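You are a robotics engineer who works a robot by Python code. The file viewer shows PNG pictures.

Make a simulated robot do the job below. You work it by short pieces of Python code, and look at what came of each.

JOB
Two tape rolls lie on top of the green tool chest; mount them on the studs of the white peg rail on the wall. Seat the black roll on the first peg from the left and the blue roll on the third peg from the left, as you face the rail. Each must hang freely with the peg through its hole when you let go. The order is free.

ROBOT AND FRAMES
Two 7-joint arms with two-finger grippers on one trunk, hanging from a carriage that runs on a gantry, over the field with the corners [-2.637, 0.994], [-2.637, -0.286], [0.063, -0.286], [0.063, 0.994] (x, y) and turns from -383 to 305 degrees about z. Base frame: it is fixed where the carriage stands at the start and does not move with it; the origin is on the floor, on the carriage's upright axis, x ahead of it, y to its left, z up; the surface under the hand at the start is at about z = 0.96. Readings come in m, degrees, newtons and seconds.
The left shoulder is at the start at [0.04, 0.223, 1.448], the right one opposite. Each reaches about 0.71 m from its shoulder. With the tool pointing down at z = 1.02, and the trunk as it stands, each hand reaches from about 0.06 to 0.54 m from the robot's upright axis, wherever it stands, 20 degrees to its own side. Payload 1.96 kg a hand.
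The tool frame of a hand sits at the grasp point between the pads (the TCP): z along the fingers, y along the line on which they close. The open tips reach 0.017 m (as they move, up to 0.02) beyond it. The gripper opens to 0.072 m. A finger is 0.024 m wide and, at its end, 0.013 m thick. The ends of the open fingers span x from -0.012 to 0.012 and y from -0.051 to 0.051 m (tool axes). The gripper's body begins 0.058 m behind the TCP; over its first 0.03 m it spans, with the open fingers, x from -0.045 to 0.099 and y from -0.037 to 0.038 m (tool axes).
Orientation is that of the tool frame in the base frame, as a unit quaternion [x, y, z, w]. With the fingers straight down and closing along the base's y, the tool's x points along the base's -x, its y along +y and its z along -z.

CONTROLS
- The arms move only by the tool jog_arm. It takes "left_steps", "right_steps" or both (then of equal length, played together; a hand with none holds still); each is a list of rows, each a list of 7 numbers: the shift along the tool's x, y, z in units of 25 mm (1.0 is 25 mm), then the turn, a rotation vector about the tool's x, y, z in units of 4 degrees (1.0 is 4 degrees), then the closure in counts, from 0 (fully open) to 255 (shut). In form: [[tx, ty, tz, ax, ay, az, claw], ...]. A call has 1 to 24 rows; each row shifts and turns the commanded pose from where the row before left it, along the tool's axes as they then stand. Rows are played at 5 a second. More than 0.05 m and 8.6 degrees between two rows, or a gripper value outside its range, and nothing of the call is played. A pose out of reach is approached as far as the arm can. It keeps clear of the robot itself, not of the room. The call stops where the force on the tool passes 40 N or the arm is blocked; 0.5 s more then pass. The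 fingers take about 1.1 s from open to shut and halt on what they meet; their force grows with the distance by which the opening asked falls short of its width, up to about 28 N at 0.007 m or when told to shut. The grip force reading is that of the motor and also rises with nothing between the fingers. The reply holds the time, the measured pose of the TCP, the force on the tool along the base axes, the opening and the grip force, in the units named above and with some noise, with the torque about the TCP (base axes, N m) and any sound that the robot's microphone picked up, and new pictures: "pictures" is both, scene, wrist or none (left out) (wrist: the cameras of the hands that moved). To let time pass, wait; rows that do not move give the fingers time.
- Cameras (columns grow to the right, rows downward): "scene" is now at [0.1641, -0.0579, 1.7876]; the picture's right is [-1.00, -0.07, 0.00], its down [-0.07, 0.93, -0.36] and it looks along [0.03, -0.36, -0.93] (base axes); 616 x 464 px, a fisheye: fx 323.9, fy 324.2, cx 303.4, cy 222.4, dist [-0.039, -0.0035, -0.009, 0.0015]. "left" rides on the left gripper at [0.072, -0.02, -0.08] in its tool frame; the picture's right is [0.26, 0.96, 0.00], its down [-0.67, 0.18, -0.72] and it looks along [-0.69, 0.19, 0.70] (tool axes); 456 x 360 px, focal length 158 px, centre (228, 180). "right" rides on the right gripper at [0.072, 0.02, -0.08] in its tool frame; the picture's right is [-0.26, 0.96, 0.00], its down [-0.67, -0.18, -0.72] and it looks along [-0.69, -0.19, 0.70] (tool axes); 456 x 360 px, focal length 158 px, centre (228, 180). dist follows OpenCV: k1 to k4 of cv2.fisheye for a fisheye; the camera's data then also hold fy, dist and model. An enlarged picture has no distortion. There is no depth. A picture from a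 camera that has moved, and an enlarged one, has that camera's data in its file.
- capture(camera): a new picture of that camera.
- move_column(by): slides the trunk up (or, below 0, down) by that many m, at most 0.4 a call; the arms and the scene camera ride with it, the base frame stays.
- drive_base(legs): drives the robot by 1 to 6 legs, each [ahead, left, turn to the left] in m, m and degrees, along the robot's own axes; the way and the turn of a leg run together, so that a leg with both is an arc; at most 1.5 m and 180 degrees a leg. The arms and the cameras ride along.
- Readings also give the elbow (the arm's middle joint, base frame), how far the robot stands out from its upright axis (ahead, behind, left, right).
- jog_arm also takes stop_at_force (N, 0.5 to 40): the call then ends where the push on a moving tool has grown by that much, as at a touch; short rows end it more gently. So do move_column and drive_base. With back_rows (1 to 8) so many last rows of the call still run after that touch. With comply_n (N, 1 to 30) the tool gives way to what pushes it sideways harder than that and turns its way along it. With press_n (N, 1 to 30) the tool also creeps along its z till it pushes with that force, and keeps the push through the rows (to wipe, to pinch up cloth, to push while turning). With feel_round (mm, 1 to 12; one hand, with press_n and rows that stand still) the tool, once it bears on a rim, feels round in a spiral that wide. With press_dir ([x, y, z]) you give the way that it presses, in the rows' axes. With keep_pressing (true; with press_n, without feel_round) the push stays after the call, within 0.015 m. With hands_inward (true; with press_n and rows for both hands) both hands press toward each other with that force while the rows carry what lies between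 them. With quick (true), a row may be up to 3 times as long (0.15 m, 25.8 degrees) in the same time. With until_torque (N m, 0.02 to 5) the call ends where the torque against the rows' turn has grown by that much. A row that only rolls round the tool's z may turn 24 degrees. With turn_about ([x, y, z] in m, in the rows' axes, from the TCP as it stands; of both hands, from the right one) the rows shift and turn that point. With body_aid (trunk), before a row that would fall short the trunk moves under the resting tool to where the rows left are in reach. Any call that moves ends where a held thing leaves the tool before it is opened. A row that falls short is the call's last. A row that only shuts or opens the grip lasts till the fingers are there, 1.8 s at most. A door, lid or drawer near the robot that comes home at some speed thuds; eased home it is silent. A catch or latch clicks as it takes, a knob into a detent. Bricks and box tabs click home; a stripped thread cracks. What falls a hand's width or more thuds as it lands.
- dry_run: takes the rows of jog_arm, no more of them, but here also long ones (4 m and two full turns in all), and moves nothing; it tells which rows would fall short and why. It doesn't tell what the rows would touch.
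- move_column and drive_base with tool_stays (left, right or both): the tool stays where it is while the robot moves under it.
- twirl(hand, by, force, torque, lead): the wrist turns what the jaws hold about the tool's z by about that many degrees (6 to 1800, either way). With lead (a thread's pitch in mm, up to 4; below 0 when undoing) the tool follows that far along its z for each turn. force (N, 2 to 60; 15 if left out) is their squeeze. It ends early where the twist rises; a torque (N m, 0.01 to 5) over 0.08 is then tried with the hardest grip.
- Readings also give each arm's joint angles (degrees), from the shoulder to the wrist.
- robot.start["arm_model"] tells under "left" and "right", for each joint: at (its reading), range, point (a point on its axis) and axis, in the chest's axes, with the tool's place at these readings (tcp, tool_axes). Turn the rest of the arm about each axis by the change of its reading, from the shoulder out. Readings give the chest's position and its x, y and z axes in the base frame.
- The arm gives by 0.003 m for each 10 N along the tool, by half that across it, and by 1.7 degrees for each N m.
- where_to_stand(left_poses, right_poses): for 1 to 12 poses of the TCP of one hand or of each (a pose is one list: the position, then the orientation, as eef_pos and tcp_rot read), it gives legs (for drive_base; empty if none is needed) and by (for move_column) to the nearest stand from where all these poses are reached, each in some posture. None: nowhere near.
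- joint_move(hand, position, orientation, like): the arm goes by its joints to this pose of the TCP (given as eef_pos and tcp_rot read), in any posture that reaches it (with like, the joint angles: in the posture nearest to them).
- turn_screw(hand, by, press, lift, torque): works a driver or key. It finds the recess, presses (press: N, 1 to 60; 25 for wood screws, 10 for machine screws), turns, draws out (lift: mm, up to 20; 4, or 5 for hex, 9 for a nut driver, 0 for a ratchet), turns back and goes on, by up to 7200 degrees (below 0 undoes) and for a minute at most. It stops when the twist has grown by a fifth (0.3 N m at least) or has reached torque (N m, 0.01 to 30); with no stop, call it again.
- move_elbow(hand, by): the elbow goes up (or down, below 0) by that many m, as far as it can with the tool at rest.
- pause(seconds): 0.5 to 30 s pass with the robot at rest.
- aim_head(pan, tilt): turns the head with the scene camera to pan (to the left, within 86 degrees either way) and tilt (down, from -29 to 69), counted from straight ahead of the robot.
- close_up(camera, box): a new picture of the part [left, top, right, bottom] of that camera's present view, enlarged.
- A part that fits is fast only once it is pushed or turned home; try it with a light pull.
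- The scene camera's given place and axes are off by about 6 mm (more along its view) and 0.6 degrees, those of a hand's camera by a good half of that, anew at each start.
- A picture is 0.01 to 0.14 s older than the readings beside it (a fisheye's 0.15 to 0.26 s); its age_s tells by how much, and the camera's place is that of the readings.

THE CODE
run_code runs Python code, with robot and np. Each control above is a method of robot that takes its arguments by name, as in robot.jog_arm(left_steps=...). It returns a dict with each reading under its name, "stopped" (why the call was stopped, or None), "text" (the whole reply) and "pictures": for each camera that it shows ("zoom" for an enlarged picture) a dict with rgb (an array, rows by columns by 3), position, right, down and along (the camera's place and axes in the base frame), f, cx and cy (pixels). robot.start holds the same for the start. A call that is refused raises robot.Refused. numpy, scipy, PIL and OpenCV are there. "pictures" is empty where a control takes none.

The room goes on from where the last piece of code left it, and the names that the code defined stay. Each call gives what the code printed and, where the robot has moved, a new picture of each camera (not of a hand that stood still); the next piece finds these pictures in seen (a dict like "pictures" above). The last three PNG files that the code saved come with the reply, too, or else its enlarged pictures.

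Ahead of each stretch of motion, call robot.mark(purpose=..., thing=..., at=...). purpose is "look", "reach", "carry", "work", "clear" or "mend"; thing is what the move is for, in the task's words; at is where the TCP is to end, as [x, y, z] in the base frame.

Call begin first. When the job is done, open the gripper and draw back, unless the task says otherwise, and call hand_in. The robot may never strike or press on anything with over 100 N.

Request:
begin()

```text
The code runs in /workdir/runs/start0.
clock: 0.0
left_eef_pos: [0.2529, -0.0306, 1.4929]
left_tcp_rot: [0.0, 1.0, 0.0, 0.0]
left_ft_force: [0.1, -0.2, -0.2]
left_ft_torque: [0.04, -0.01, -0.01]
left_gripper_width: 0.0721
left_gripper_force: 0.1
left_joint angles: [161.9, -3.8, 73.3, 89.7, 62.5, -71.6, 11.4]
left_elbow: [0.1274, 0.1794, 1.6919]
right_eef_pos: [0.3168, -0.4003, 1.5078]
right_tcp_rot: [0.0, 1.0, 0.0, 0.001]
right_ft_force: [-0.3, 0.4, 0.0]
right_ft_torque: [0.02, 0.03, 0.0]
right_gripper_width: 0.072
right_gripper_force: 0.1
right_joint angles: [163.7, -0.1, -55.0, 87.1, -64.3, -75.2, 9.6]
right_elbow: [0.1272, -0.2446, 1.6957]
trunk travel left (down, up): [-0.771, 0.069]
robot x, y, heading: [0.001, -0.0019, 0.1]
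stands out: [0.361, 0.094, 0.277, 0.451]
chest position: [0.0002, 0.0002, 1.4468]
chest axes: [[1.0, 0.0, 0.0], [0.0, 1.0, 0.0], [0.0, 0.0, 1.0]]
head pan, tilt: [-85.9, 68.8]
at 0 s; pictures: scene, right, left
```

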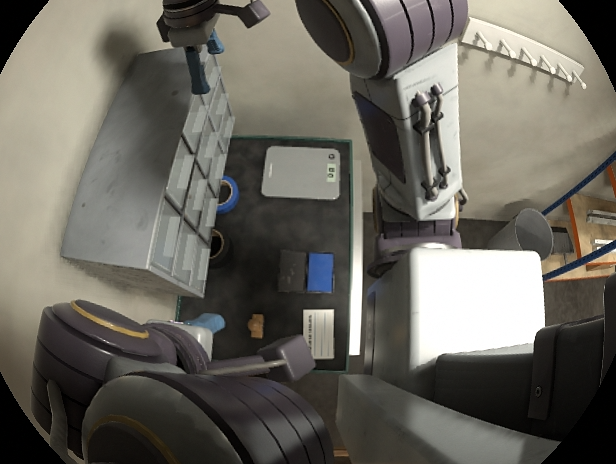

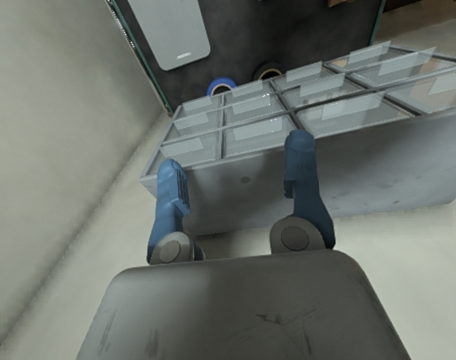

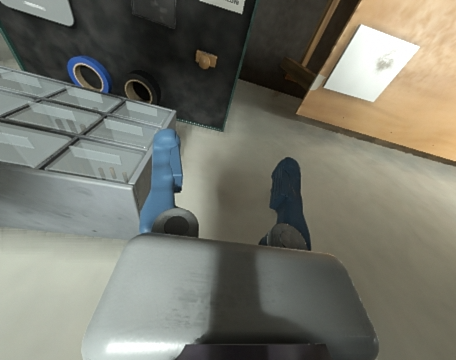

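```python
import json
s=robot.start
for k,v in s.items():
    if k not in('pictures','text'): print(k,v)
for c,p in s['pictures'].items():
    print(c,{k:(v if k!='rgb' else v.shape) for k,v in p.items()})
r=robot.close_up(camera='scene',box=[170,150,290,290])
print(r['text'])
z1=r['pictures']['zoom']; print({k:(v if k!='rgb' else v.shape) for k,v in z1.items()})
r=robot.close_up(camera='scene',box=[450,0,610,120])
z2=r['pictures']['zoom']
r=robot.close_up(camera='left',box=[50,30,190,130])
z3=r['pictures']['zoom']
```

```text
stopped None
clock 0.0
left_eef_pos [0.2529, -0.0306, 1.4929]
left_tcp_rot [0.0, 1.0, 0.0, 0.0]
left_ft_force [0.1, -0.2, -0.2]
left_ft_torque [0.04, -0.01, -0.01]
left_gripper_width 0.0721
left_gripper_force 0.1
left_joint angles [161.9, -3.8, 73.3, 89.7, 62.5, -71.6, 11.4]
left_elbow [0.1274, 0.1794, 1.6919]
right_eef_pos [0.3168, -0.4003, 1.5078]
right_tcp_rot [0.0, 1.0, 0.0, 0.001]
right_ft_force [-0.3, 0.4, 0.0]
right_ft_torque [0.02, 0.03, 0.0]
right_gripper_width 0.072
right_gripper_force 0.1
right_joint angles [163.7, -0.1, -55.0, 87.1, -64.3, -75.2, 9.6]
right_elbow [0.1272, -0.2446, 1.6957]
trunk travel left (down, up) [-0.771, 0.069]
robot x, y, heading [0.001, -0.0019, 0.1]
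stands out [0.361, 0.094, 0.277, 0.451]
chest position [0.0002, 0.0002, 1.4468]
chest axes [[1.0, 0.0, 0.0], [0.0, 1.0, 0.0], [0.0, 0.0, 1.0]]
head pan, tilt [-85.9, 68.8]
arm_model {'left': {'at': [161.89, -3.82, 73.3, 89.75, 62.5, -71.65, 11.38], 'range': [[-66.0, 170.0], [-23.0, 147.0], [-147.0, 147.0], [2.0, 144.0], [-84.0, 84.0], [-115.0, 115.0], [-172.0, 172.0]], 'point': [[0.04, 0.1579, 0.0], [0.04, 0.2227, 0.0], [0.0642, 0.2175, 0.0742], [0.1278, 0.1788, 0.243], [0.1884, -0.0179, 0.2396], [0.253, -0.0309, 0.2177], [0.253, -0.0309, 0.1627]], 'axis': [[0.0, -1.0, 0.0], [-0.9505, 0.0, 0.3108], [-0.3101, 0.0666, -0.9484], [0.9163, 0.2868, -0.2795], [0.309, -0.0623, 0.949], [-0.1971, -0.9804, -0.0002], [0.0003, -0.0003, 1.0]], 'slides': [False, False, False, False, False, False, False], 'tcp': [0.2529, -0.0309, 0.0447], 'tool_axes': [[-1.0, -0.0002, 0.0003], [-0.0002, 1.0, 0.0003], [-0.0003, 0.0003, -1.0]]}, 'right': {'at': [163.72, -0.1, -55.04, 87.14, -64.31, -75.17, 9.63], 'range': [[-66.0, 170.0], [-23.0, 147.0], [-147.0, 147.0], [2.0, 144.0], [-84.0, 84.0], [-115.0, 115.0], [-172.0, 172.0]], 'point': [[0.04, -0.1579, 0.0], [0.04, -0.2227, 0.0], [0.0619, -0.2225, 0.0751], [0.1283, -0.245, 0.2457], [0.2504, -0.4107, 0.2499], [0.3165, -0.3995, 0.2321], [0.3165, -0.3995, 0.1771]], 'axis': [[0.0, -1.0, 0.0], [0.9599, 0.0, -0.2804], [0.2804, 0.0018, 0.9599], [0.7864, 0.573, -0.2308], [-0.2525, -0.0428, -0.9666], [0.167, -0.986, 0.0], [-0.0002, 0.0, -1.0]], 'slides': [False, False, False, False, False, False, False], 'tcp': [0.3165, -0.3995, 0.0591], 'tool_axes': [[-1.0, 0.0002, 0.0002], [0.0002, 1.0, 0.0], [-0.0002, 0.0, -1.0]]}}
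scene {'position': array([ 0.1641, -0.0579,  1.7876]), 'right': array([-0.9975, -0.0707,  0.    ]), 'down': array([-0.0659,  0.9297, -0.3624]), 'along': array([ 0.0256, -0.3615, -0.932 ]), 'f': 323.9, 'cx': 303.4, 'cy': 222.4, 'fy': 324.2, 'dist': array([-0.039 , -0.0035, -0.009 ,  0.0015]), 'model': 'fisheye', 'age_s': 0.227, 'rgb': (464, 616, 3)}
right {'position': array([ 0.2425, -0.3807,  1.5868]), 'right': array([ 2.615e-01,  9.652e-01, -3.000e-04]), 'down': array([ 0.6735, -0.1823,  0.7163]), 'along': array([ 0.6913, -0.1875, -0.6978]), 'f': 157.6, 'cx': 228.0, 'cy': 180.0, 'age_s': 0.124, 'rgb': (360, 456, 3)}
left {'position': array([ 0.1807, -0.0512,  1.574 ]), 'right': array([-0.2611,  0.9653,  0.0015]), 'down': array([0.6744, 0.1813, 0.7157]), 'along': array([ 0.6906,  0.1879, -0.6983]), 'f': 157.6, 'cx': 228.0, 'cy': 180.0, 'age_s': 0.123, 'rgb': (360, 456, 3)}
4.04 times; it has an f, cx and cy of its own
{'position': array([ 0.1641, -0.0579,  1.7876]), 'right': array([-0.9975, -0.0707,  0.    ]), 'down': array([-0.0659,  0.9297, -0.3624]), 'along': array([ 0.0256, -0.3615, -0.932 ]), 'f': 1308.2, 'cx': 629.0, 'cy': 318.9, 'age_s': 0.227, 'rgb': (616, 616, 3)}
at 0 s; pictures: 002_zoom.png, 003_zoom.png, 004_zoom.png
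```

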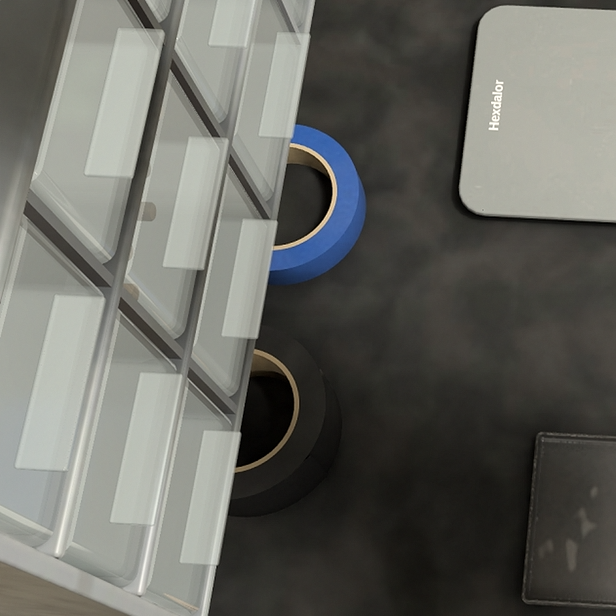

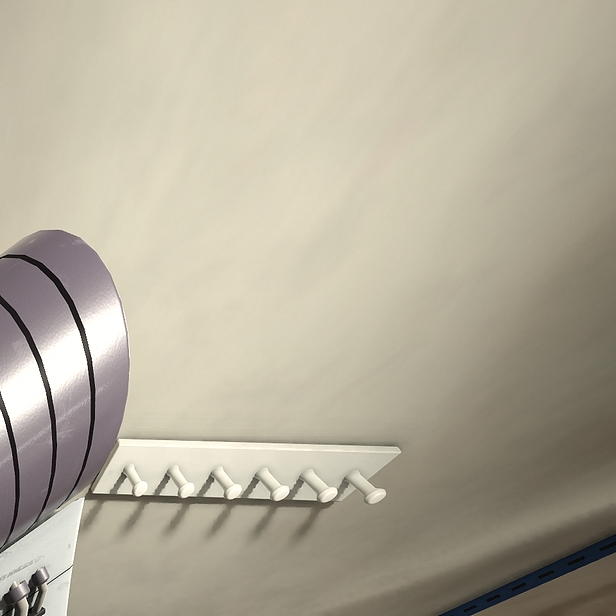

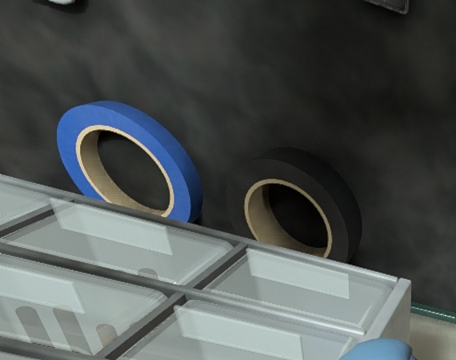

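```python
import cv2
from PIL import Image
from scipy.spatial.transform import Rotation as Rot
from scipy.optimize import least_squares
np.set_printoptions(precision=4,suppress=True,linewidth=150)
def camR(p): return np.array([p['right'],p['down'],p['along']]).T
def ray(p,u,v):
    if p.get('model')=='fisheye':
        K=np.array([[p['f'],0,p['cx']],[0,p['fy'],p['cy']],[0,0,1]])
        x,y=cv2.fisheye.undistortPoints(np.array([[[u,v]]],float),K,np.array(p['dist']))[0,0]
    else:
        x=(u-p['cx'])/p['f']; y=(v-p['cy'])/p['f']
    d=camR(p)@np.array([x,y,1.]); return np.array(p['position']),d/np.linalg.norm(d)
def proj(p,X):
    X=np.atleast_2d(X); c=(X-p['position'])@camR(p)
    if p.get('model')=='fisheye':
        r=np.hypot(c[:,0],c[:,1]); th=np.arctan2(r,c[:,2]); k=p['dist']
        td=th*(1+k[0]*th**2+k[1]*th**4+k[2]*th**6+k[3]*th**8)
        return np.c_[p['cx']+p['f']*td*c[:,0]/r,p['cy']+p['fy']*td*c[:,1]/r]
    return np.c_[p['cx']+p['f']*c[:,0]/c[:,2],p['cy']+p['f']*c[:,1]/c[:,2]]
def onplane(p,u,v,val,ax=2):
    o,d=ray(p,u,v); return o+d*(val-o[ax])/d[ax]
def tri(*obs):
    A=np.zeros((3,3));b=np.zeros(3);rs=[ray(*o) for o in obs]
    for o,d in rs:
        M=np.eye(3)-np.outer(d,d);A+=M;b+=M@o
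    X=np.linalg.solve(A,b)
    return X,[round(float(np.linalg.norm(np.cross(X-o,d))),4) for o,d in rs]
def save(p,name,sc=2):
    im=Image.fromarray(p['rgb'] if isinstance(p,dict) else p); im.resize((im.width*sc,im.height*sc),Image.LANCZOS).save(name)
S0=s['pictures']['scene'];L0=s['pictures']['left'];R0=s['pictures']['right']
print('blue',tri((z1,283,197),(z3,125,172)))
print('black',tri((z1,243,410),(z3,288,221)))
save(S0,'S0.png');save(L0,'L0.png',3);save(R0,'R0.png',3)
```

```text
blue (array([ 0.4177, -0.4309,  1.0093]), [0.0027, 0.0027])
black (array([ 0.4077, -0.2736,  1.0429]), [0.002, 0.002])
at 0 s; pictures: S0.png, L0.png, R0.png
```

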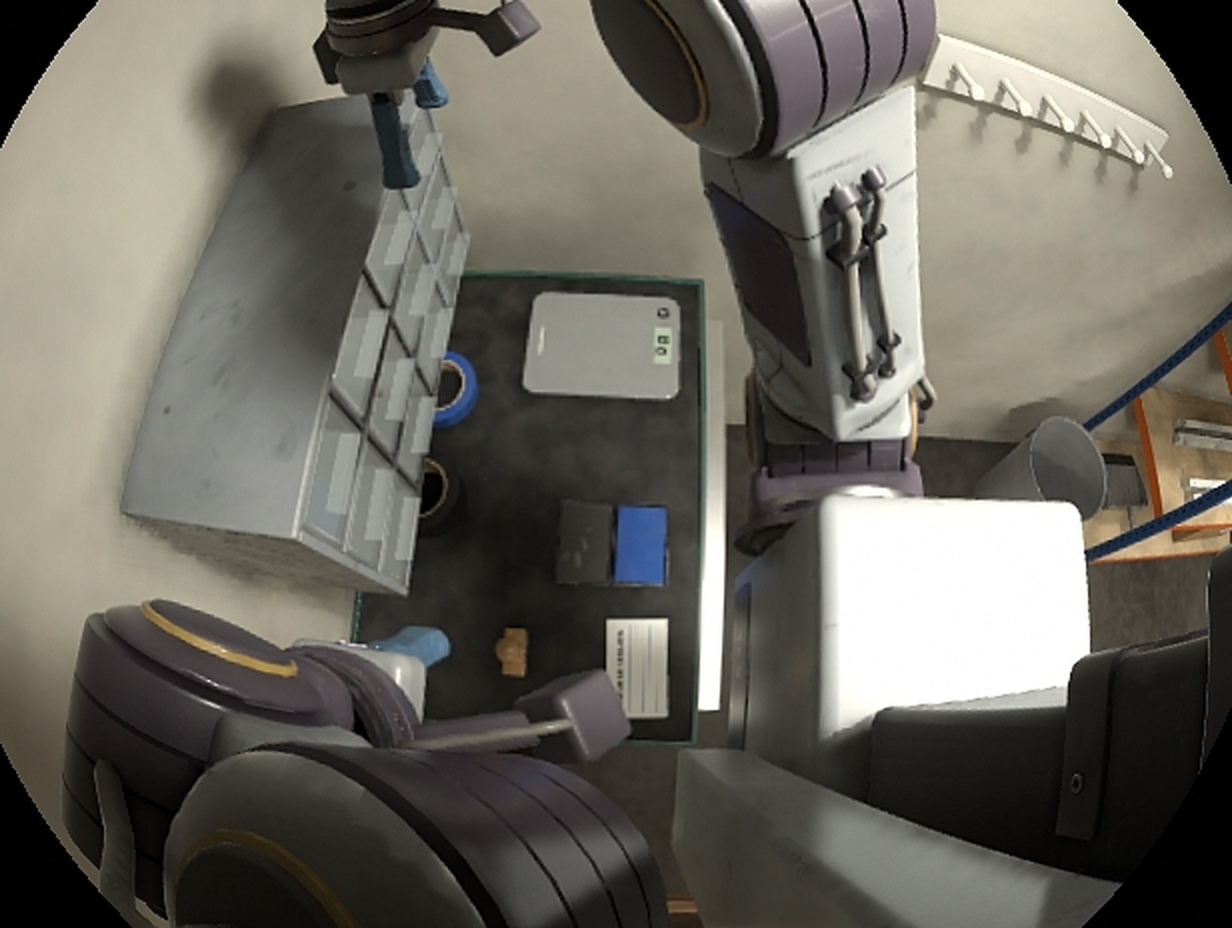

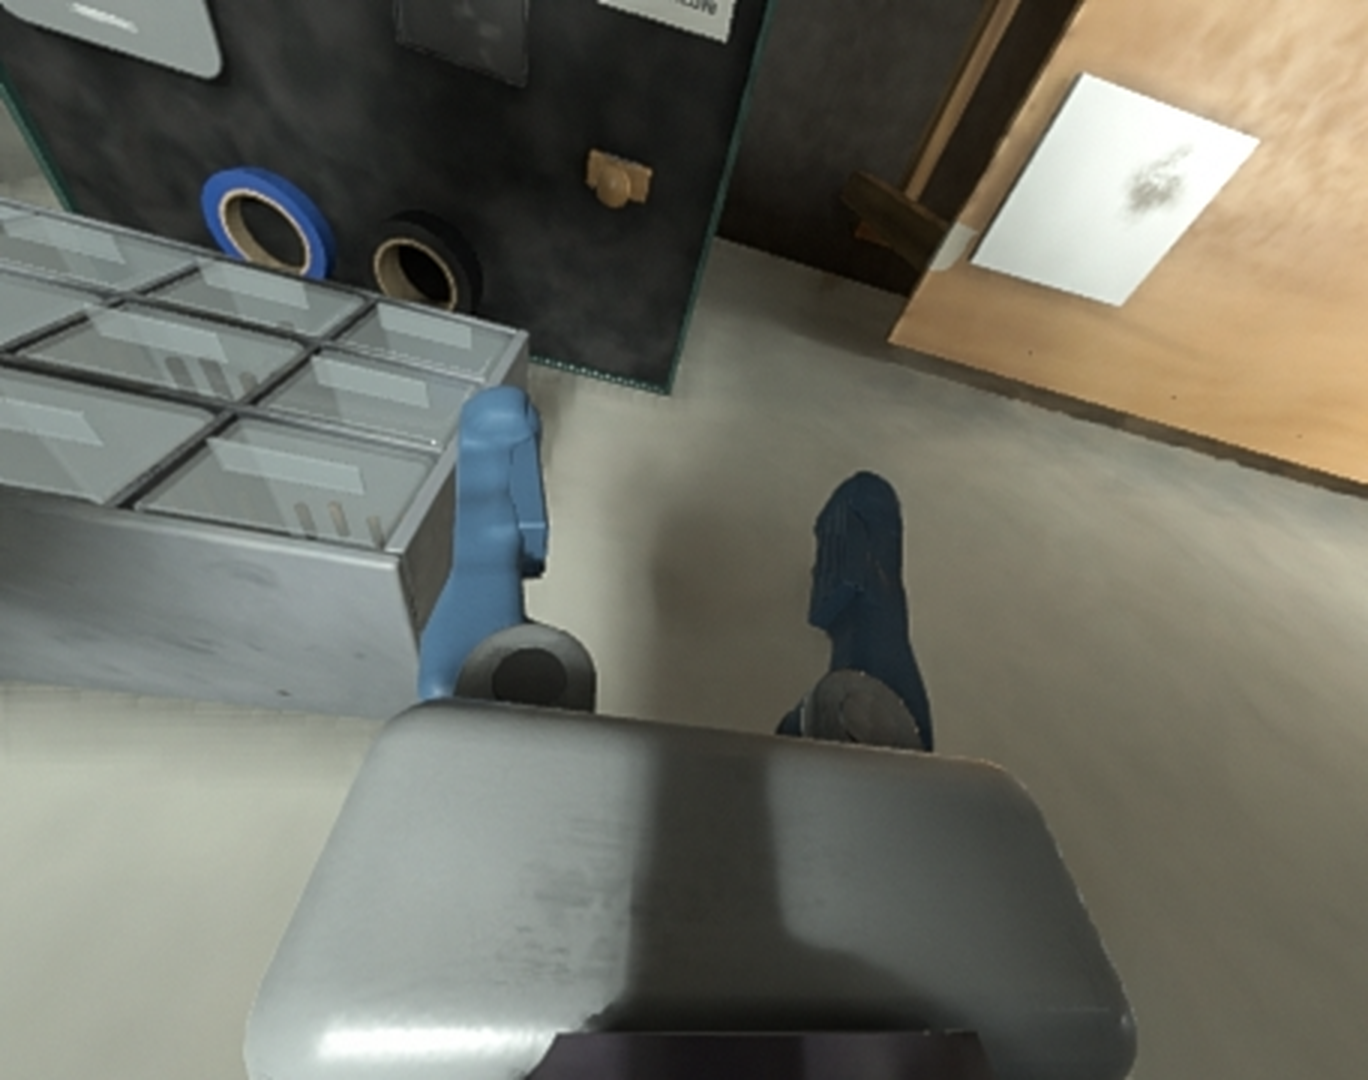

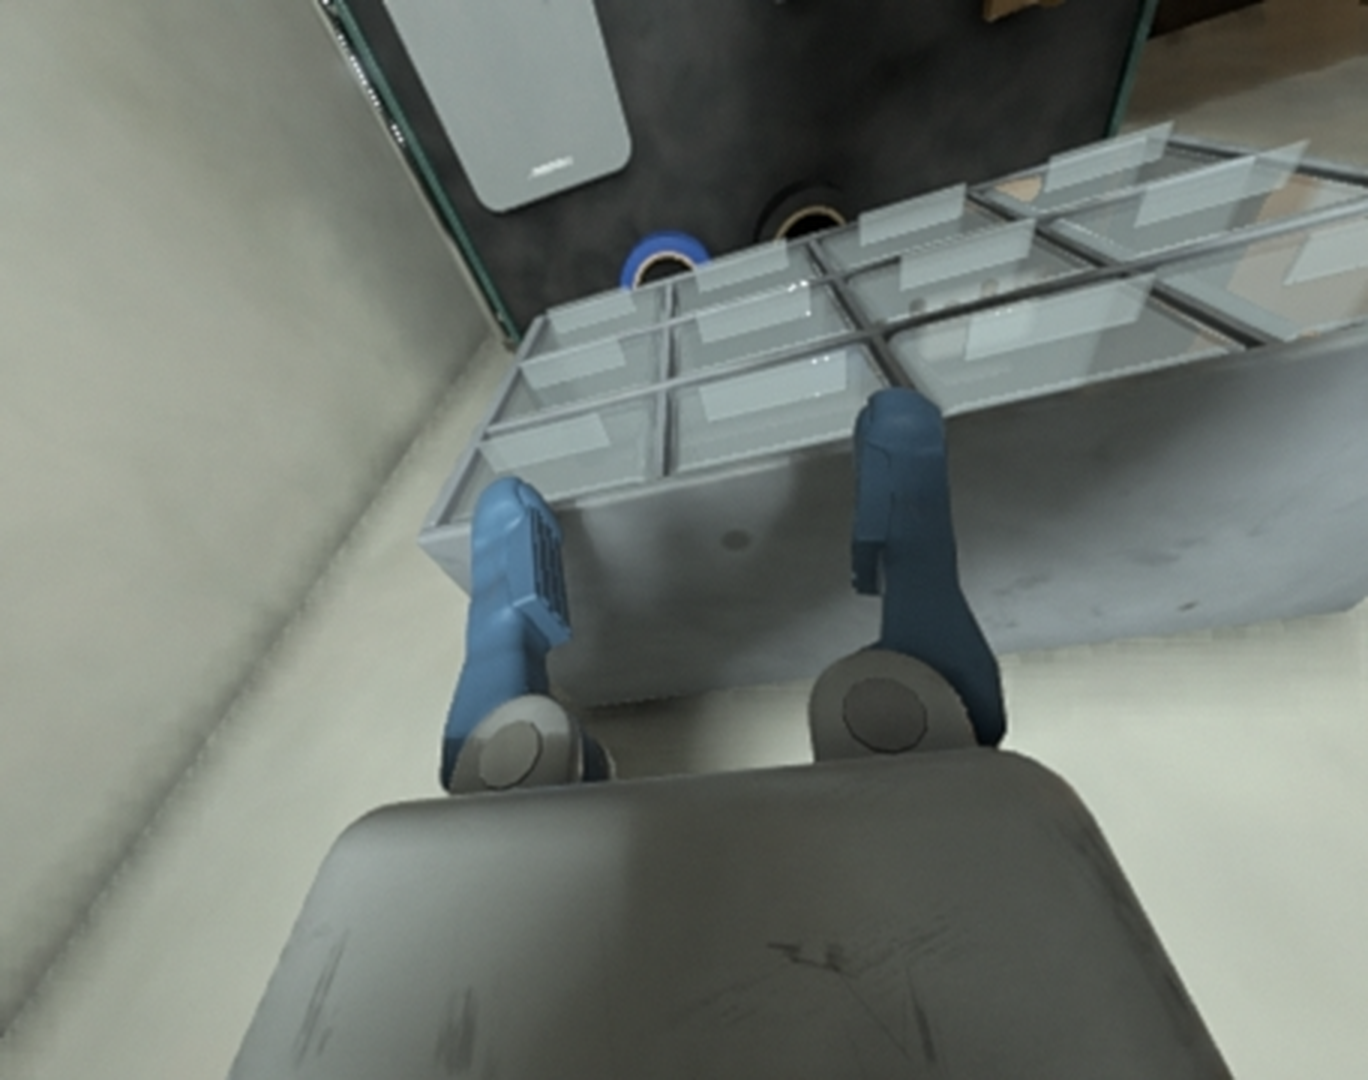

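```python
def S(u,v): return (S0,u/2-.25,v/2-.25)
def L(u,v): return (L0,u/3-.33,v/3-.33)
def R(u,v): return (R0,u/3-.33,v/3-.33)
print('cab top front y+',tri(S(299,538),L(400,555)))
print('cab bot front y+',tri(S(405,595),L(527,332)))
print('cab bot front y-',tri(S(469,238),R(540,318)))
print('scale corner',tri(S(526,390),L(216,75),R(630,165)))
print('stamp',tri(S(508,651),L(613,190)))
print('cab top back y+',tri(S(122,513),R(1352,608)))
for n,o in dict(back_yp=L(670,393),front_ym=S(703,281),front_yp=S(697,745),back_ym=R(512,348),scale1=S(535,293),scale2=S(680,298),scale3=S(680,398),pad1=S(560,502),pad2=S(667,586),card=S(607,619),card2=S(668,717)).items():
    print(n,onplane(*o,0.96),onplane(*o,0.98))
r=robot.close_up(camera='right',box=[190,40,310,120]); z4=r['pictures']['zoom']
r=robot.close_up(camera='left',box=[60,45,170,115]); z5=r['pictures']['zoom']
r=robot.close_up(camera='scene',box=[190,110,380,390]); z6=r['pictures']['zoom']
```

```text
cab top front y+ (array([ 0.3497, -0.1228,  1.4437]), [0.0037, 0.0037])
cab bot front y+ (array([ 0.3498, -0.1224,  1.222 ]), [0.0042, 0.0042])
cab bot front y- (array([ 0.3516, -0.5218,  1.2187]), [0.0046, 0.0046])
scale corner (array([ 0.3043, -0.4544,  0.9715]), [0.005, 0.0033, 0.0018])
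stamp (array([ 0.267 , -0.0848,  1.1191]), [0.0017, 0.0017])
cab top back y+ (array([ 0.5076, -0.116 ,  1.4485]), [0.0014, 0.0014])
back_yp [0.5054 0.0157 0.96  ] [0.4948 0.0136 0.98  ]
front_ym [ 0.0559 -0.6667  0.96  ] [ 0.0585 -0.652   0.98  ]
front_yp [0.0458 0.0159 0.96  ] [0.0487 0.0141 0.98  ]
back_ym [ 0.4455 -0.6759  0.96  ] [ 0.4391 -0.6665  0.98  ]
scale1 [ 0.3167 -0.6237  0.96  ] [ 0.313 -0.61   0.98 ]
scale2 [ 0.0921 -0.6301  0.96  ] [ 0.0938 -0.6163  0.98  ]
scale3 [ 0.0889 -0.4581  0.96  ] [ 0.0907 -0.4484  0.98  ]
pad1 [ 0.244  -0.2937  0.96  ] [ 0.242 -0.288  0.98 ]
pad2 [ 0.0963 -0.1904  0.96  ] [ 0.098  -0.1872  0.98  ]
card [ 0.1705 -0.1425  0.96  ] [ 0.1703 -0.1405  0.98  ]
card2 [ 0.0851 -0.0199  0.96  ] [ 0.087  -0.0208  0.98  ]
at 0 s; pictures: 005_zoom.png, 006_zoom.png, 007_zoom.png
```

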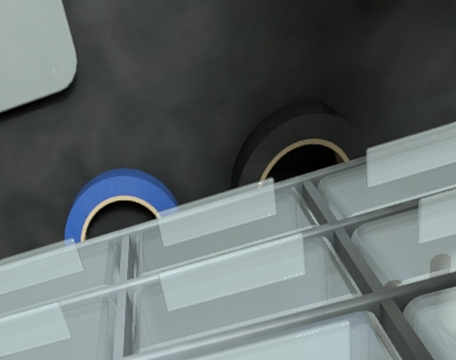

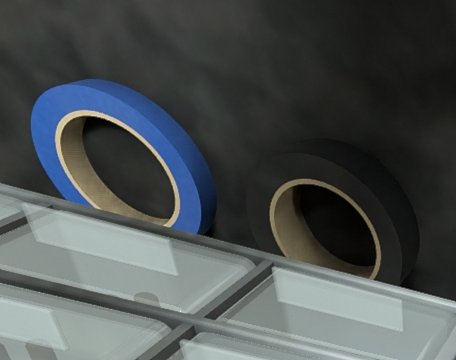

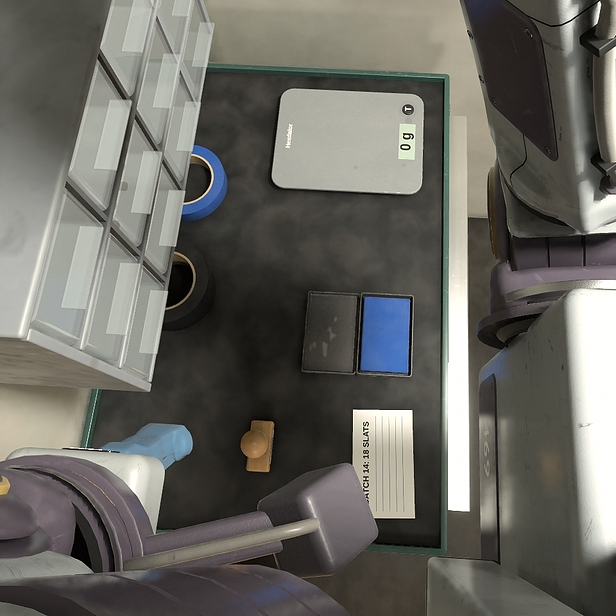

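```python
zs=robot.close_up(camera='scene',box=[180,165,260,245])['pictures']['zoom']
zs2=robot.close_up(camera='scene',box=[175,205,255,285])['pictures']['zoom']
zl=robot.close_up(camera='left',box=[55,45,125,100])['pictures']['zoom']
zl2=robot.close_up(camera='left',box=[105,58,175,113])['pictures']['zoom']
def gam(im,g=0.5): return (255*(im/255.)**g).astype(np.uint8)
Image.fromarray(np.hstack([gam(zs['rgb'],.7),gam(zs2['rgb'],.45)])).save('a.png')
save(np.hstack([gam(zl['rgb'],.7),gam(zl2['rgb'],.45)]),'b.png',2)
```

```text
at 0 s; pictures: a.png, b.png
```

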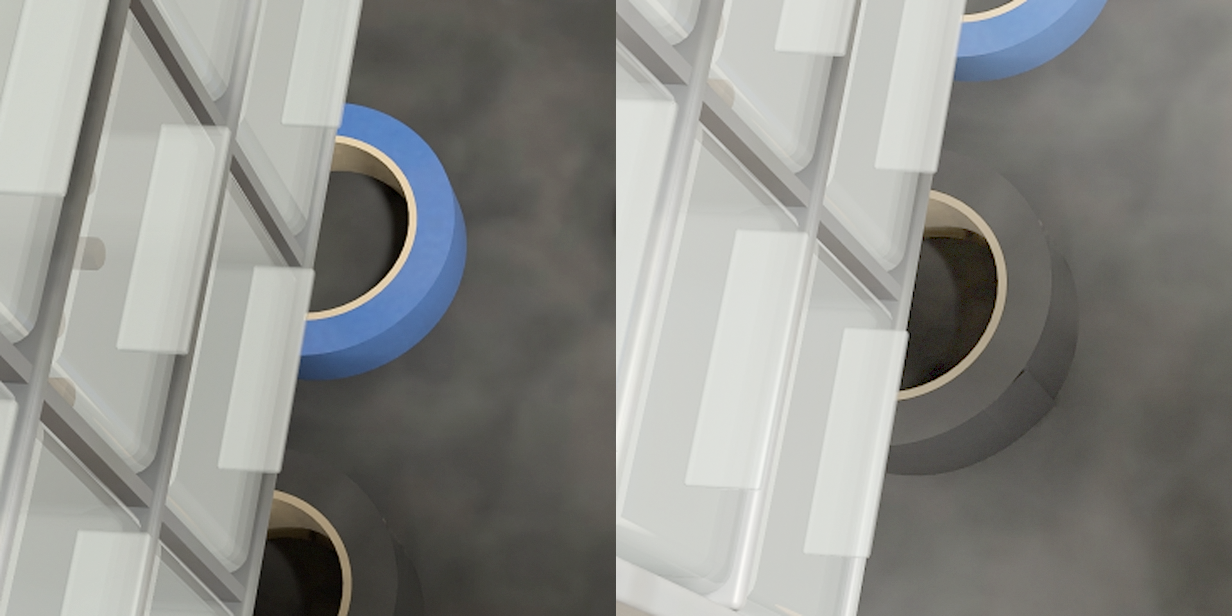

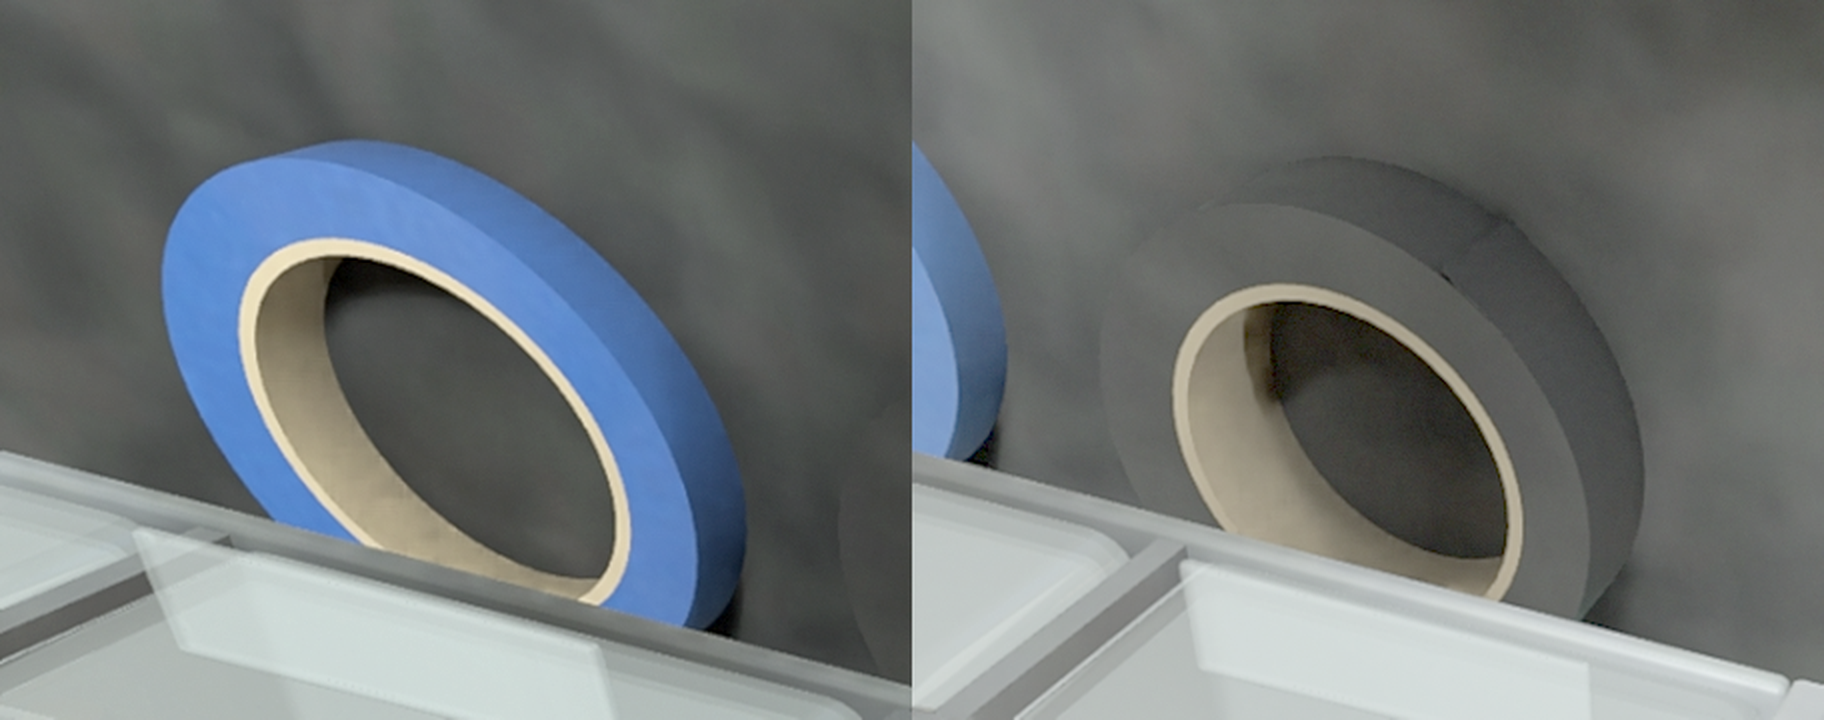

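```python
def circ(p,pts,z):
    P=np.array([onplane(p,u,v,z)[:2] for u,v in pts])
    f=least_squares(lambda a:np.hypot(*(P-a[:2]).T)-a[2],[*P.mean(0),.04]); return f.x,np.abs(f.fun).max()
h=lambda pts,du=0:[((u-du)/2-.25,v/2-.25) for u,v in pts]
bl_in=h([(340,256),(290,270),(256,330),(275,410),(320,482),(375,545),(585,595),(615,540),(600,460),(550,370),(480,305),(410,266)])
bl_out=h([(280,157),(200,182),(162,270),(180,370),(225,455),(275,518),(690,615),(695,540),(660,440),(590,330),(490,235),(380,175)])
bl_bot=h([(360,140),(450,160),(550,218),(650,315),(720,430),(746,530),(735,595)])
bk_in=h([(1290,301),(1225,320),(1189,390),(1200,460),(1240,530),(1487,595),(1507,530),(1480,440),(1420,360),(1350,313)],912)
bk_out=h([(1260,204),(1350,222),(1450,282),(1530,380),(1580,490),(1589,570),(1100,340),(1110,420),(1140,500),(1140,245)],912)
bk_bot=h([(1340,156),(1420,172),(1500,217),(1580,300),(1630,400),(1644,490),(1630,560)],912)
for z in(0.99,1.0,1.01):
    print(z,'blue',circ(zl,bl_in,z),circ(zl,bl_out,z),'\n    black',circ(zl2,bk_in,z),circ(zl2,bk_out,z))
print('bot',circ(zl,bl_bot,.96),circ(zl2,bk_bot,.96))
sb_in=[(335,143),(370,152),(400,183),(408,220),(395,265),(360,298),(310,313)]
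sb_out=[(345,103),(400,120),(440,160),(455,220),(440,280),(390,332),(305,355)]
sb_bot=[(466,245),(455,295),(420,345),(370,372),(320,379)]
sk_in=[(u-616,v) for u,v in [(930,198),(965,213),(992,250),(997,295),(980,345),(945,378),(900,391)]]
sk_out=[(u-616,v) for u,v in [(1000,173),(1035,220),(1051,285),(1042,340),(1020,377),(970,422),(895,445)]]
sk_bot=[(u-616,v) for u,v in [(1070,265),(1077,320),(1057,397),(1010,445),(960,468),(900,474)]]
for z in(0.99,1.0,1.01):
    print(z,'blue',circ(zs,sb_in,z),circ(zs,sb_out,z),'\n    black',circ(zs2,sk_in,z),circ(zs2,sk_out,z))
print('bot',circ(zs,sb_bot,.96),circ(zs2,sk_bot,.96))
for i,(u,v) in enumerate([(140,489),(186,490),(233,491),(280,493),(328,494),(376,496)]):
    print(i,onplane(z2,u,v,-0.62,1))
print(onplane(z2,120,439,-0.69,1),onplane(z2,398,447,-0.69,1))
```

```text
0.99 blue (array([ 0.4261, -0.4443,  0.0375]), np.float64(0.0013141094799751368)) (array([ 0.426 , -0.4448,  0.055 ]), np.float64(0.0011053416531051144)) 
    black (array([ 0.433 , -0.2969,  0.0384]), np.float64(0.0012153301439459946)) (array([ 0.4325, -0.2968,  0.0588]), np.float64(0.0010375376441397743))
1.0 blue (array([ 0.4219, -0.4376,  0.0368]), np.float64(0.001291607604781711)) (array([ 0.4218, -0.4381,  0.0541]), np.float64(0.001086414570258043)) 
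    black (array([ 0.4287, -0.2927,  0.0378]), np.float64(0.0011945196965047963)) (array([ 0.4282, -0.2926,  0.0578]), np.float64(0.0010197715886812522))
1.01 blue (array([ 0.4177, -0.4308,  0.0362]), np.float64(0.0012691057294675345)) (array([ 0.4176, -0.4313,  0.0532]), np.float64(0.001067487487330654)) 
    black (array([ 0.4244, -0.2885,  0.0371]), np.float64(0.0011737092491201986)) (array([ 0.4239, -0.2884,  0.0567]), np.float64(0.0010020055331671288))
bot (array([ 0.4301, -0.4501,  0.0571]), np.float64(0.00033658866076317906)) (array([ 0.4258, -0.2898,  0.0583]), np.float64(0.0004089748515731517))
0.99 blue (array([ 0.431 , -0.4401,  0.0377]), np.float64(0.0005516018644003001)) (array([ 0.4302, -0.44  ,  0.0557]), np.float64(0.0007095728236560933)) 
    black (array([ 0.433 , -0.2879,  0.0388]), np.float64(0.0006769431883670574)) (array([ 0.4327, -0.2875,  0.0585]), np.float64(0.000965393076192228))
1.0 blue (array([ 0.4277, -0.4354,  0.0373]), np.float64(0.0005446860937114786)) (array([ 0.4269, -0.4352,  0.055 ]), np.float64(0.0007006764744599894)) 
    black (array([ 0.4296, -0.285 ,  0.0383]), np.float64(0.0006684559367858278)) (array([ 0.4293, -0.2847,  0.0578]), np.float64(0.0009532893517069443))
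1.01 blue (array([ 0.4243, -0.4306,  0.0368]), np.float64(0.0005377703230174113)) (array([ 0.4235, -0.4304,  0.0543]), np.float64(0.0006917801250824196)) 
    black (array([ 0.4263, -0.2821,  0.0379]), np.float64(0.0006599686852375233)) (array([ 0.426 , -0.2818,  0.0571]), np.float64(0.0009411856270790803))
bot (array([ 0.4292, -0.4399,  0.0526]), np.float64(0.0005797742444655293)) (array([ 0.4268, -0.2832,  0.0573]), np.float64(0.000964602544079804))
0 [-0.1912 -0.62    1.4426]
1 [-0.2573 -0.62    1.4442]
2 [-0.324  -0.62    1.4458]
3 [-0.3913 -0.62    1.4461]
4 [-0.4579 -0.62    1.4478]
5 [-0.5253 -0.62    1.448 ]
[-0.1578 -0.69    1.4684] [-0.5541 -0.69    1.4732]
at 0 s; pictures: none, as the robot has not moved
```

```python
zp1=robot.close_up(camera='scene',box=[460,10,520,70])['pictures']['zoom']
zp2=robot.close_up(camera='scene',box=[505,30,555,80])['pictures']['zoom']
zp3=robot.close_up(camera='scene',box=[550,55,590,95])['pictures']['zoom']
AM=s['arm_model']
def fk(hand,q,full=False):
    m=AM[hand];R=np.eye(3);t=np.zeros(3);pts=[];axs=[]
    for i in range(7):
        p=np.array(m['point'][i]);a=np.array(m['axis'][i]);a=a/np.linalg.norm(a)
        pts.append(R@p+t);axs.append(R@a)
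        Ri=Rot.from_rotvec(a*np.radians(q[i]-m['at'][i])).as_matrix()
        t=t+R@(p-Ri@p);R=R@Ri
    T=np.array(m['tool_axes']).T
    pos=R@np.array(m['tcp'])+t
    if full: return pos,R@T,np.array(pts),np.array(axs)
    return pos,R@T
for hnd in('left','right'):
    p,Rr,pts,axs=fk(hnd,[0]*7,True);print(p,'\n',Rr,'\n',pts,'\n',axs)
```

```text
[ 0.0401  0.2228 -0.707 ] 
 [[-1.      0.0001  0.0003]
 [ 0.0001  1.      0.0001]
 [-0.0003  0.0001 -1.    ]] 
 [[ 0.04    0.1579  0.    ]
 [ 0.04    0.2227  0.    ]
 [ 0.0401  0.2227 -0.0782]
 [ 0.0123  0.2227 -0.2606]
 [ 0.0401  0.2228 -0.4646]
 [ 0.0401  0.2228 -0.534 ]
 [ 0.0401  0.2228 -0.589 ]] 
 [[ 0.     -1.      0.    ]
 [ 1.      0.      0.0001]
 [-0.0001 -0.      1.    ]
 [ 0.0001  1.      0.0001]
 [ 1.     -0.0001  0.0002]
 [-0.0001 -1.     -0.0001]
 [-0.0003 -0.0001  1.    ]]
[ 0.04   -0.2226 -0.7069] 
 [[-1.     -0.0001  0.    ]
 [-0.0001  1.     -0.    ]
 [-0.     -0.     -1.    ]] 
 [[ 0.04   -0.1579  0.    ]
 [ 0.04   -0.2227  0.    ]
 [ 0.04   -0.2226 -0.0782]
 [ 0.0122 -0.2227 -0.2606]
 [ 0.04   -0.2226 -0.4645]
 [ 0.04   -0.2226 -0.5339]
 [ 0.04   -0.2226 -0.5889]] 
 [[ 0.     -1.      0.    ]
 [-1.      0.      0.0001]
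 [-0.0001  0.0001 -1.    ]
 [-0.      1.      0.0001]
 [-1.     -0.     -0.0001]
 [-0.     -1.      0.0001]
 [ 0.     -0.     -1.    ]]
at 0 s; pictures: 012_zoom.png, 013_zoom.png, 014_zoom.png
```

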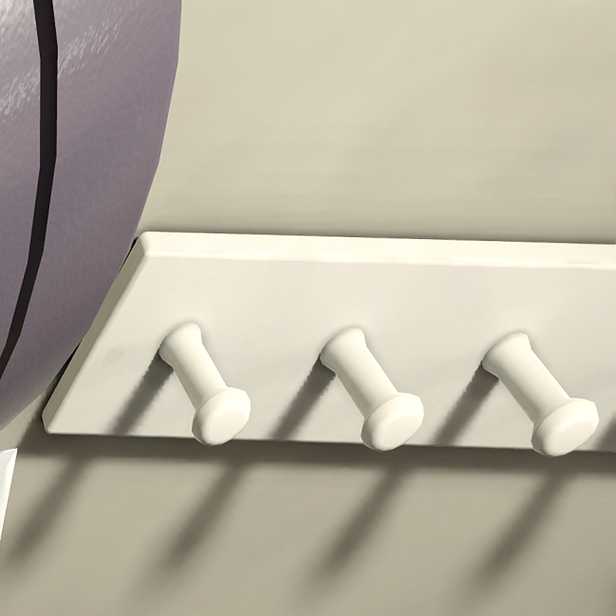

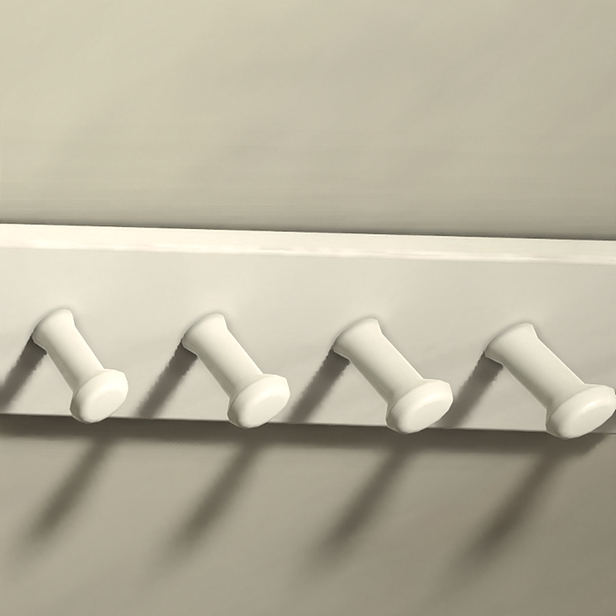

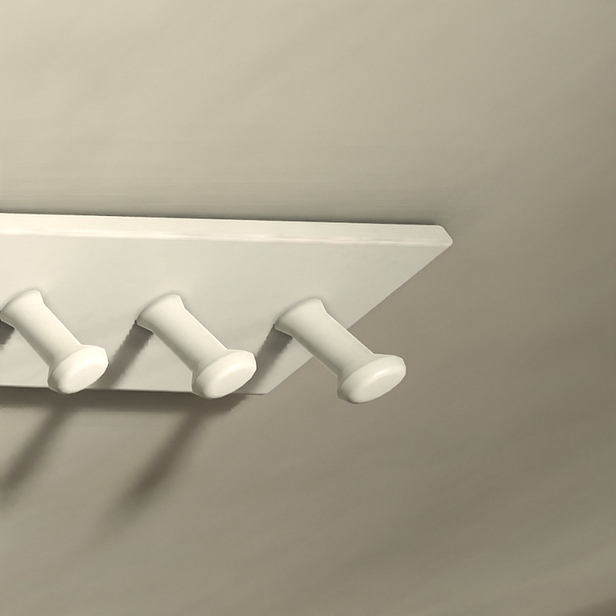

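```python
print(onplane(*S(735,425),0),onplane(*S(950,441),0),onplane(z6,477,217,0))
for wy in(-0.68,-0.70):
  for b,t in(((181,343),(225,419)),((343,348),(396,425)),((506,353),(570,430))):
    B=onplane(zp1,*b,wy,1);T=onplane(zp1,*t,B[0],0);print(B,T,T-B)
  print([onplane(zp1,*c,wy,1) for c in((143,254),(45,433))])
def ik(hand,pos,Rm,q0,w=1e-3):
    rg=np.array(AM[hand]['range']);q0=np.clip(q0,rg[:,0]+1,rg[:,1]-1)
    def f(q):
        p,R=fk(hand,q);return np.r_[(p-pos)*10,Rot.from_matrix(R@Rm.T).as_rotvec()*2,w*np.radians(q-q0)]
    r=least_squares(f,q0,bounds=(rg[:,0]+.5,rg[:,1]-.5));return r.x,np.linalg.norm(r.fun[:6])
Rdown=np.diag([-1.,1,-1])
def Rax(a,d): return Rot.from_euler(a,d,degrees=True).as_matrix()
ch=np.array([0,0,1.448])
for tilt in(20,30,40):
  Rg=Rax('y',-tilt)@Rdown
  for hnd,P in(('left',[.426,-.238,.99]),('right',[.428,-.488,.985]),('right',[.428,-.394,.985])):
    for q0 in(AM[hnd]['at'],[20,10,0,60,0,-40,0]):
        q,e=ik(hnd,np.array(P)-ch,Rg,np.array(q0,float));pts=fk(hnd,q,True)[2]+ch
        print(tilt,hnd,P,q.round(0),round(e,3),pts[3],pts[4],pts[5])
```

```text
[-0.1698 -0.8448  0.    ] [-0.9236 -0.8472  0.    ] [-0.1716 -0.8465  0.    ]
[-0.1911 -0.68    1.4348] [-0.1911 -0.6182  1.4433] [0.     0.0618 0.0085]
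[-0.2583 -0.68    1.4357] [-0.2583 -0.6185  1.4439] [0.     0.0615 0.0082]
[-0.3252 -0.68    1.4366] [-0.3252 -0.6182  1.4452] [0.     0.0618 0.0086]
[array([-0.1549, -0.68  ,  1.4662]), array([-0.1562, -0.68  ,  1.3958])]
[-0.2025 -0.7     1.4235] [-0.2025 -0.6362  1.4322] [0.     0.0638 0.0088]
[-0.2719 -0.7     1.4244] [-0.2719 -0.6365  1.4328] [0.     0.0635 0.0084]
[-0.341  -0.7     1.4253] [-0.341  -0.6363  1.4341] [0.     0.0637 0.0089]
[array([-0.1652, -0.7   ,  1.4559]), array([-0.1665, -0.7   ,  1.3832])]
20 left [0.426, -0.238, 0.99] [ 39. -22. 107.  39.  14.  49. -93.] 1.027 [0.1925 0.0985 1.2748] [ 0.2958 -0.0622  1.1982] [ 0.313  -0.1241  1.1718]
20 left [0.426, -0.238, 0.99] [ 39. -22. 107.  39.  14.  49. -93.] 1.027 [0.1925 0.0985 1.2748] [ 0.2958 -0.0622  1.1982] [ 0.313  -0.1241  1.1718]
20 right [0.428, -0.488, 0.985] [ 67.  32. -18.  31. -35. -11.  -3.] 0.0 [ 0.2289 -0.3669  1.3376] [ 0.3329 -0.4872  1.2069] [ 0.3688 -0.488   1.1476]
20 right [0.428, -0.488, 0.985] [ 70.  35.  -3.  37. -25. -16. -19.] 0.0 [ 0.2292 -0.3742  1.3484] [ 0.3291 -0.4818  1.2041] [ 0.3688 -0.488   1.1476]
20 right [0.428, -0.394, 0.985] [ 80.  12. -29.  63. -31.   7.   2.] 0.0 [ 0.2836 -0.2897  1.3786] [ 0.3532 -0.3938  1.2151] [ 0.3688 -0.394   1.1476]
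20 right [0.428, -0.394, 0.985] [ 84.  23.  -9.  65. -18.   1. -17.] 0.0 [ 0.2741 -0.3273  1.394 ] [ 0.346  -0.3943  1.2131] [ 0.3688 -0.394   1.1476]
30 left [0.426, -0.238, 0.99] [ 40. -22.  99.  39.   7.  48. -92.] 0.966 [0.1903 0.0976 1.2735] [ 0.2811 -0.0671  1.1898] [ 0.3006 -0.1283  1.1636]
30 left [0.426, -0.238, 0.99] [ 40. -22.  99.  39.   7.  48. -92.] 0.966 [0.1903 0.0976 1.2735] [ 0.2811 -0.0671  1.1898] [ 0.3006 -0.1283  1.1636]
30 right [0.428, -0.488, 0.985] [ 68.  31. -22.  40. -37.   7.  -4.] 0.0 [ 0.2328 -0.3644  1.3412] [ 0.3141 -0.4886  1.1985] [ 0.3415 -0.488   1.1348]
30 right [0.428, -0.488, 0.985] [ 70.  37.  -3.  43. -30.  -2. -23.] 0.0 [ 0.2247 -0.3813  1.351 ] [ 0.3053 -0.4873  1.194 ] [ 0.3415 -0.488   1.1348]
30 right [0.428, -0.394, 0.985] [ 79.  13. -26.  68. -30.  21.  -3.] 0.0 [ 0.2813 -0.2954  1.3763] [ 0.3308 -0.3955  1.2033] [ 0.3415 -0.394   1.1348]
30 right [0.428, -0.394, 0.985] [ 82.  25.  -9.  69. -22.  15. -21.] 0.0 [ 0.2692 -0.3352  1.3891] [ 0.3224 -0.4003  1.2012] [ 0.3415 -0.394   1.1348]
40 left [0.426, -0.238, 0.99] [ 40. -22.  90.  39.   0.  48. -90.] 0.945 [0.1884 0.0973 1.2721] [ 0.2669 -0.0688  1.1792] [ 0.2882 -0.1298  1.1539]
40 left [0.426, -0.238, 0.99] [ 40. -22.  90.  39.   0.  48. -90.] 0.945 [0.1884 0.0973 1.2721] [ 0.2669 -0.0688  1.1792] [ 0.2882 -0.1298  1.1539]
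40 right [0.428, -0.488, 0.985] [ 65.  31. -21.  42. -39.  20.  -7.] 0.0 [ 0.2258 -0.367   1.3325] [ 0.2932 -0.491   1.1827] [ 0.3168 -0.488   1.1175]
40 right [0.428, -0.488, 0.985] [ 66.  39.   0.  44. -35.   9. -27.] 0.0 [ 0.2121 -0.3879  1.3397] [ 0.2806 -0.4931  1.1765] [ 0.3168 -0.488   1.1175]
40 right [0.428, -0.394, 0.985] [ 77.  16. -23.  69. -32.  34.  -9.] 0.0 [ 0.2746 -0.3058  1.3659] [ 0.3089 -0.4     1.1862] [ 0.3168 -0.394   1.1175]
40 right [0.428, -0.394, 0.985] [ 79.  27.  -7.  70. -29.  27. -26.] 0.0 [ 0.2605 -0.3441  1.375 ] [ 0.2989 -0.4078  1.1831] [ 0.3168 -0.394   1.1175]
at 0 s; pictures: none, as the robot has not moved
```

```python
print(onplane(*R(0,1035),0.51,0),onplane(*R(300,600),0.51,0),onplane(*R(470,368),0.51,0))
from scipy.spatial.transform import Slerp
from scipy.interpolate import PchipInterpolator
last=s
def pose(hand,r=None):
    r=r or last; return np.array(r[hand+'_eef_pos']),Rot.from_quat(r[hand+'_tcp_rot']).as_matrix()
def torows(P,Rs,claw):
    claw=np.broadcast_to(claw,(len(P)-1,));rows=[]
    for i in range(len(P)-1):
        d=Rs[i].T@(P[i+1]-P[i]);w=Rot.from_matrix(Rs[i].T@Rs[i+1]).as_rotvec(degrees=True)
        rows.append([*(d/.025).tolist(),*(w/4).tolist(),float(claw[i])])
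    return rows
def path(wps,n,ease=0.6):
    P=np.array([w[0] for w in wps]);Rs=Rot.from_matrix([w[1] for w in wps])
    d=np.maximum(np.linalg.norm(np.diff(P,axis=0),axis=1)/.05,np.degrees((Rs[:-1].inv()*Rs[1:]).magnitude())/8.6)+1e-6
    t=np.r_[0,np.cumsum(d)];t/=t[-1];u=np.linspace(0,1,n+1);u=np.clip((1-ease)*u+ease*(3*u**2-2*u**3),0,1)
    return PchipInterpolator(t,P)(u),Slerp(t,Rs)(u).as_matrix()
Rg=Rax('y',-30)@Rdown
pl=path([pose('left'),(np.array([.25,0.02,1.25]),Rax('y',-15)@Rdown),(np.array([.36,0.04,1.08]),Rg)],18)
pr=path([pose('right'),(np.array([.27,-.3,1.25]),Rax('y',-15)@Rdown),(np.array([.36,-.21,1.08]),Rg)],18)
r=robot.dry_run(left_steps=torows(*pl,0),right_steps=torows(*pr,0));print(r)
qq=Rot.from_matrix(Rg).as_quat().tolist()
print(robot.where_to_stand(left_poses=[[.426,-.238,.99]+qq],right_poses=[[.428,-.488,.985]+qq]))
```

```text
[ 0.51   -0.8483  1.6002] [ 0.51   -0.8545  1.2976] [ 0.51   -0.84    0.7992]
{'stopped': None, 'text': "right hand would fall short: row 9, 10, 11, 12, 13, 14 (row 9: the arm would meet the robot's body; short by 0.02 m and 1.0 degrees; another posture of the arm reaches the last pose; with body_aid the robot looks for a place from which the rows are in reach)", 'right hand would fall short': "row 9, 10, 11, 12, 13, 14 (row 9: the arm would meet the robot's body; short by 0.02 m and 1.0 degrees; another posture of the arm reaches the last pose; with body_aid the robot looks for a place from which the rows are in reach)", 'pictures': {}}
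{'stopped': None, 'text': 'legs: [[0.0629, -0.1501, 0.0]]\nby: -0.2', 'legs': [[0.0629, -0.1501, 0.0]], 'by': -0.2, 'pictures': {}}
at 0 s; pictures: scene
```

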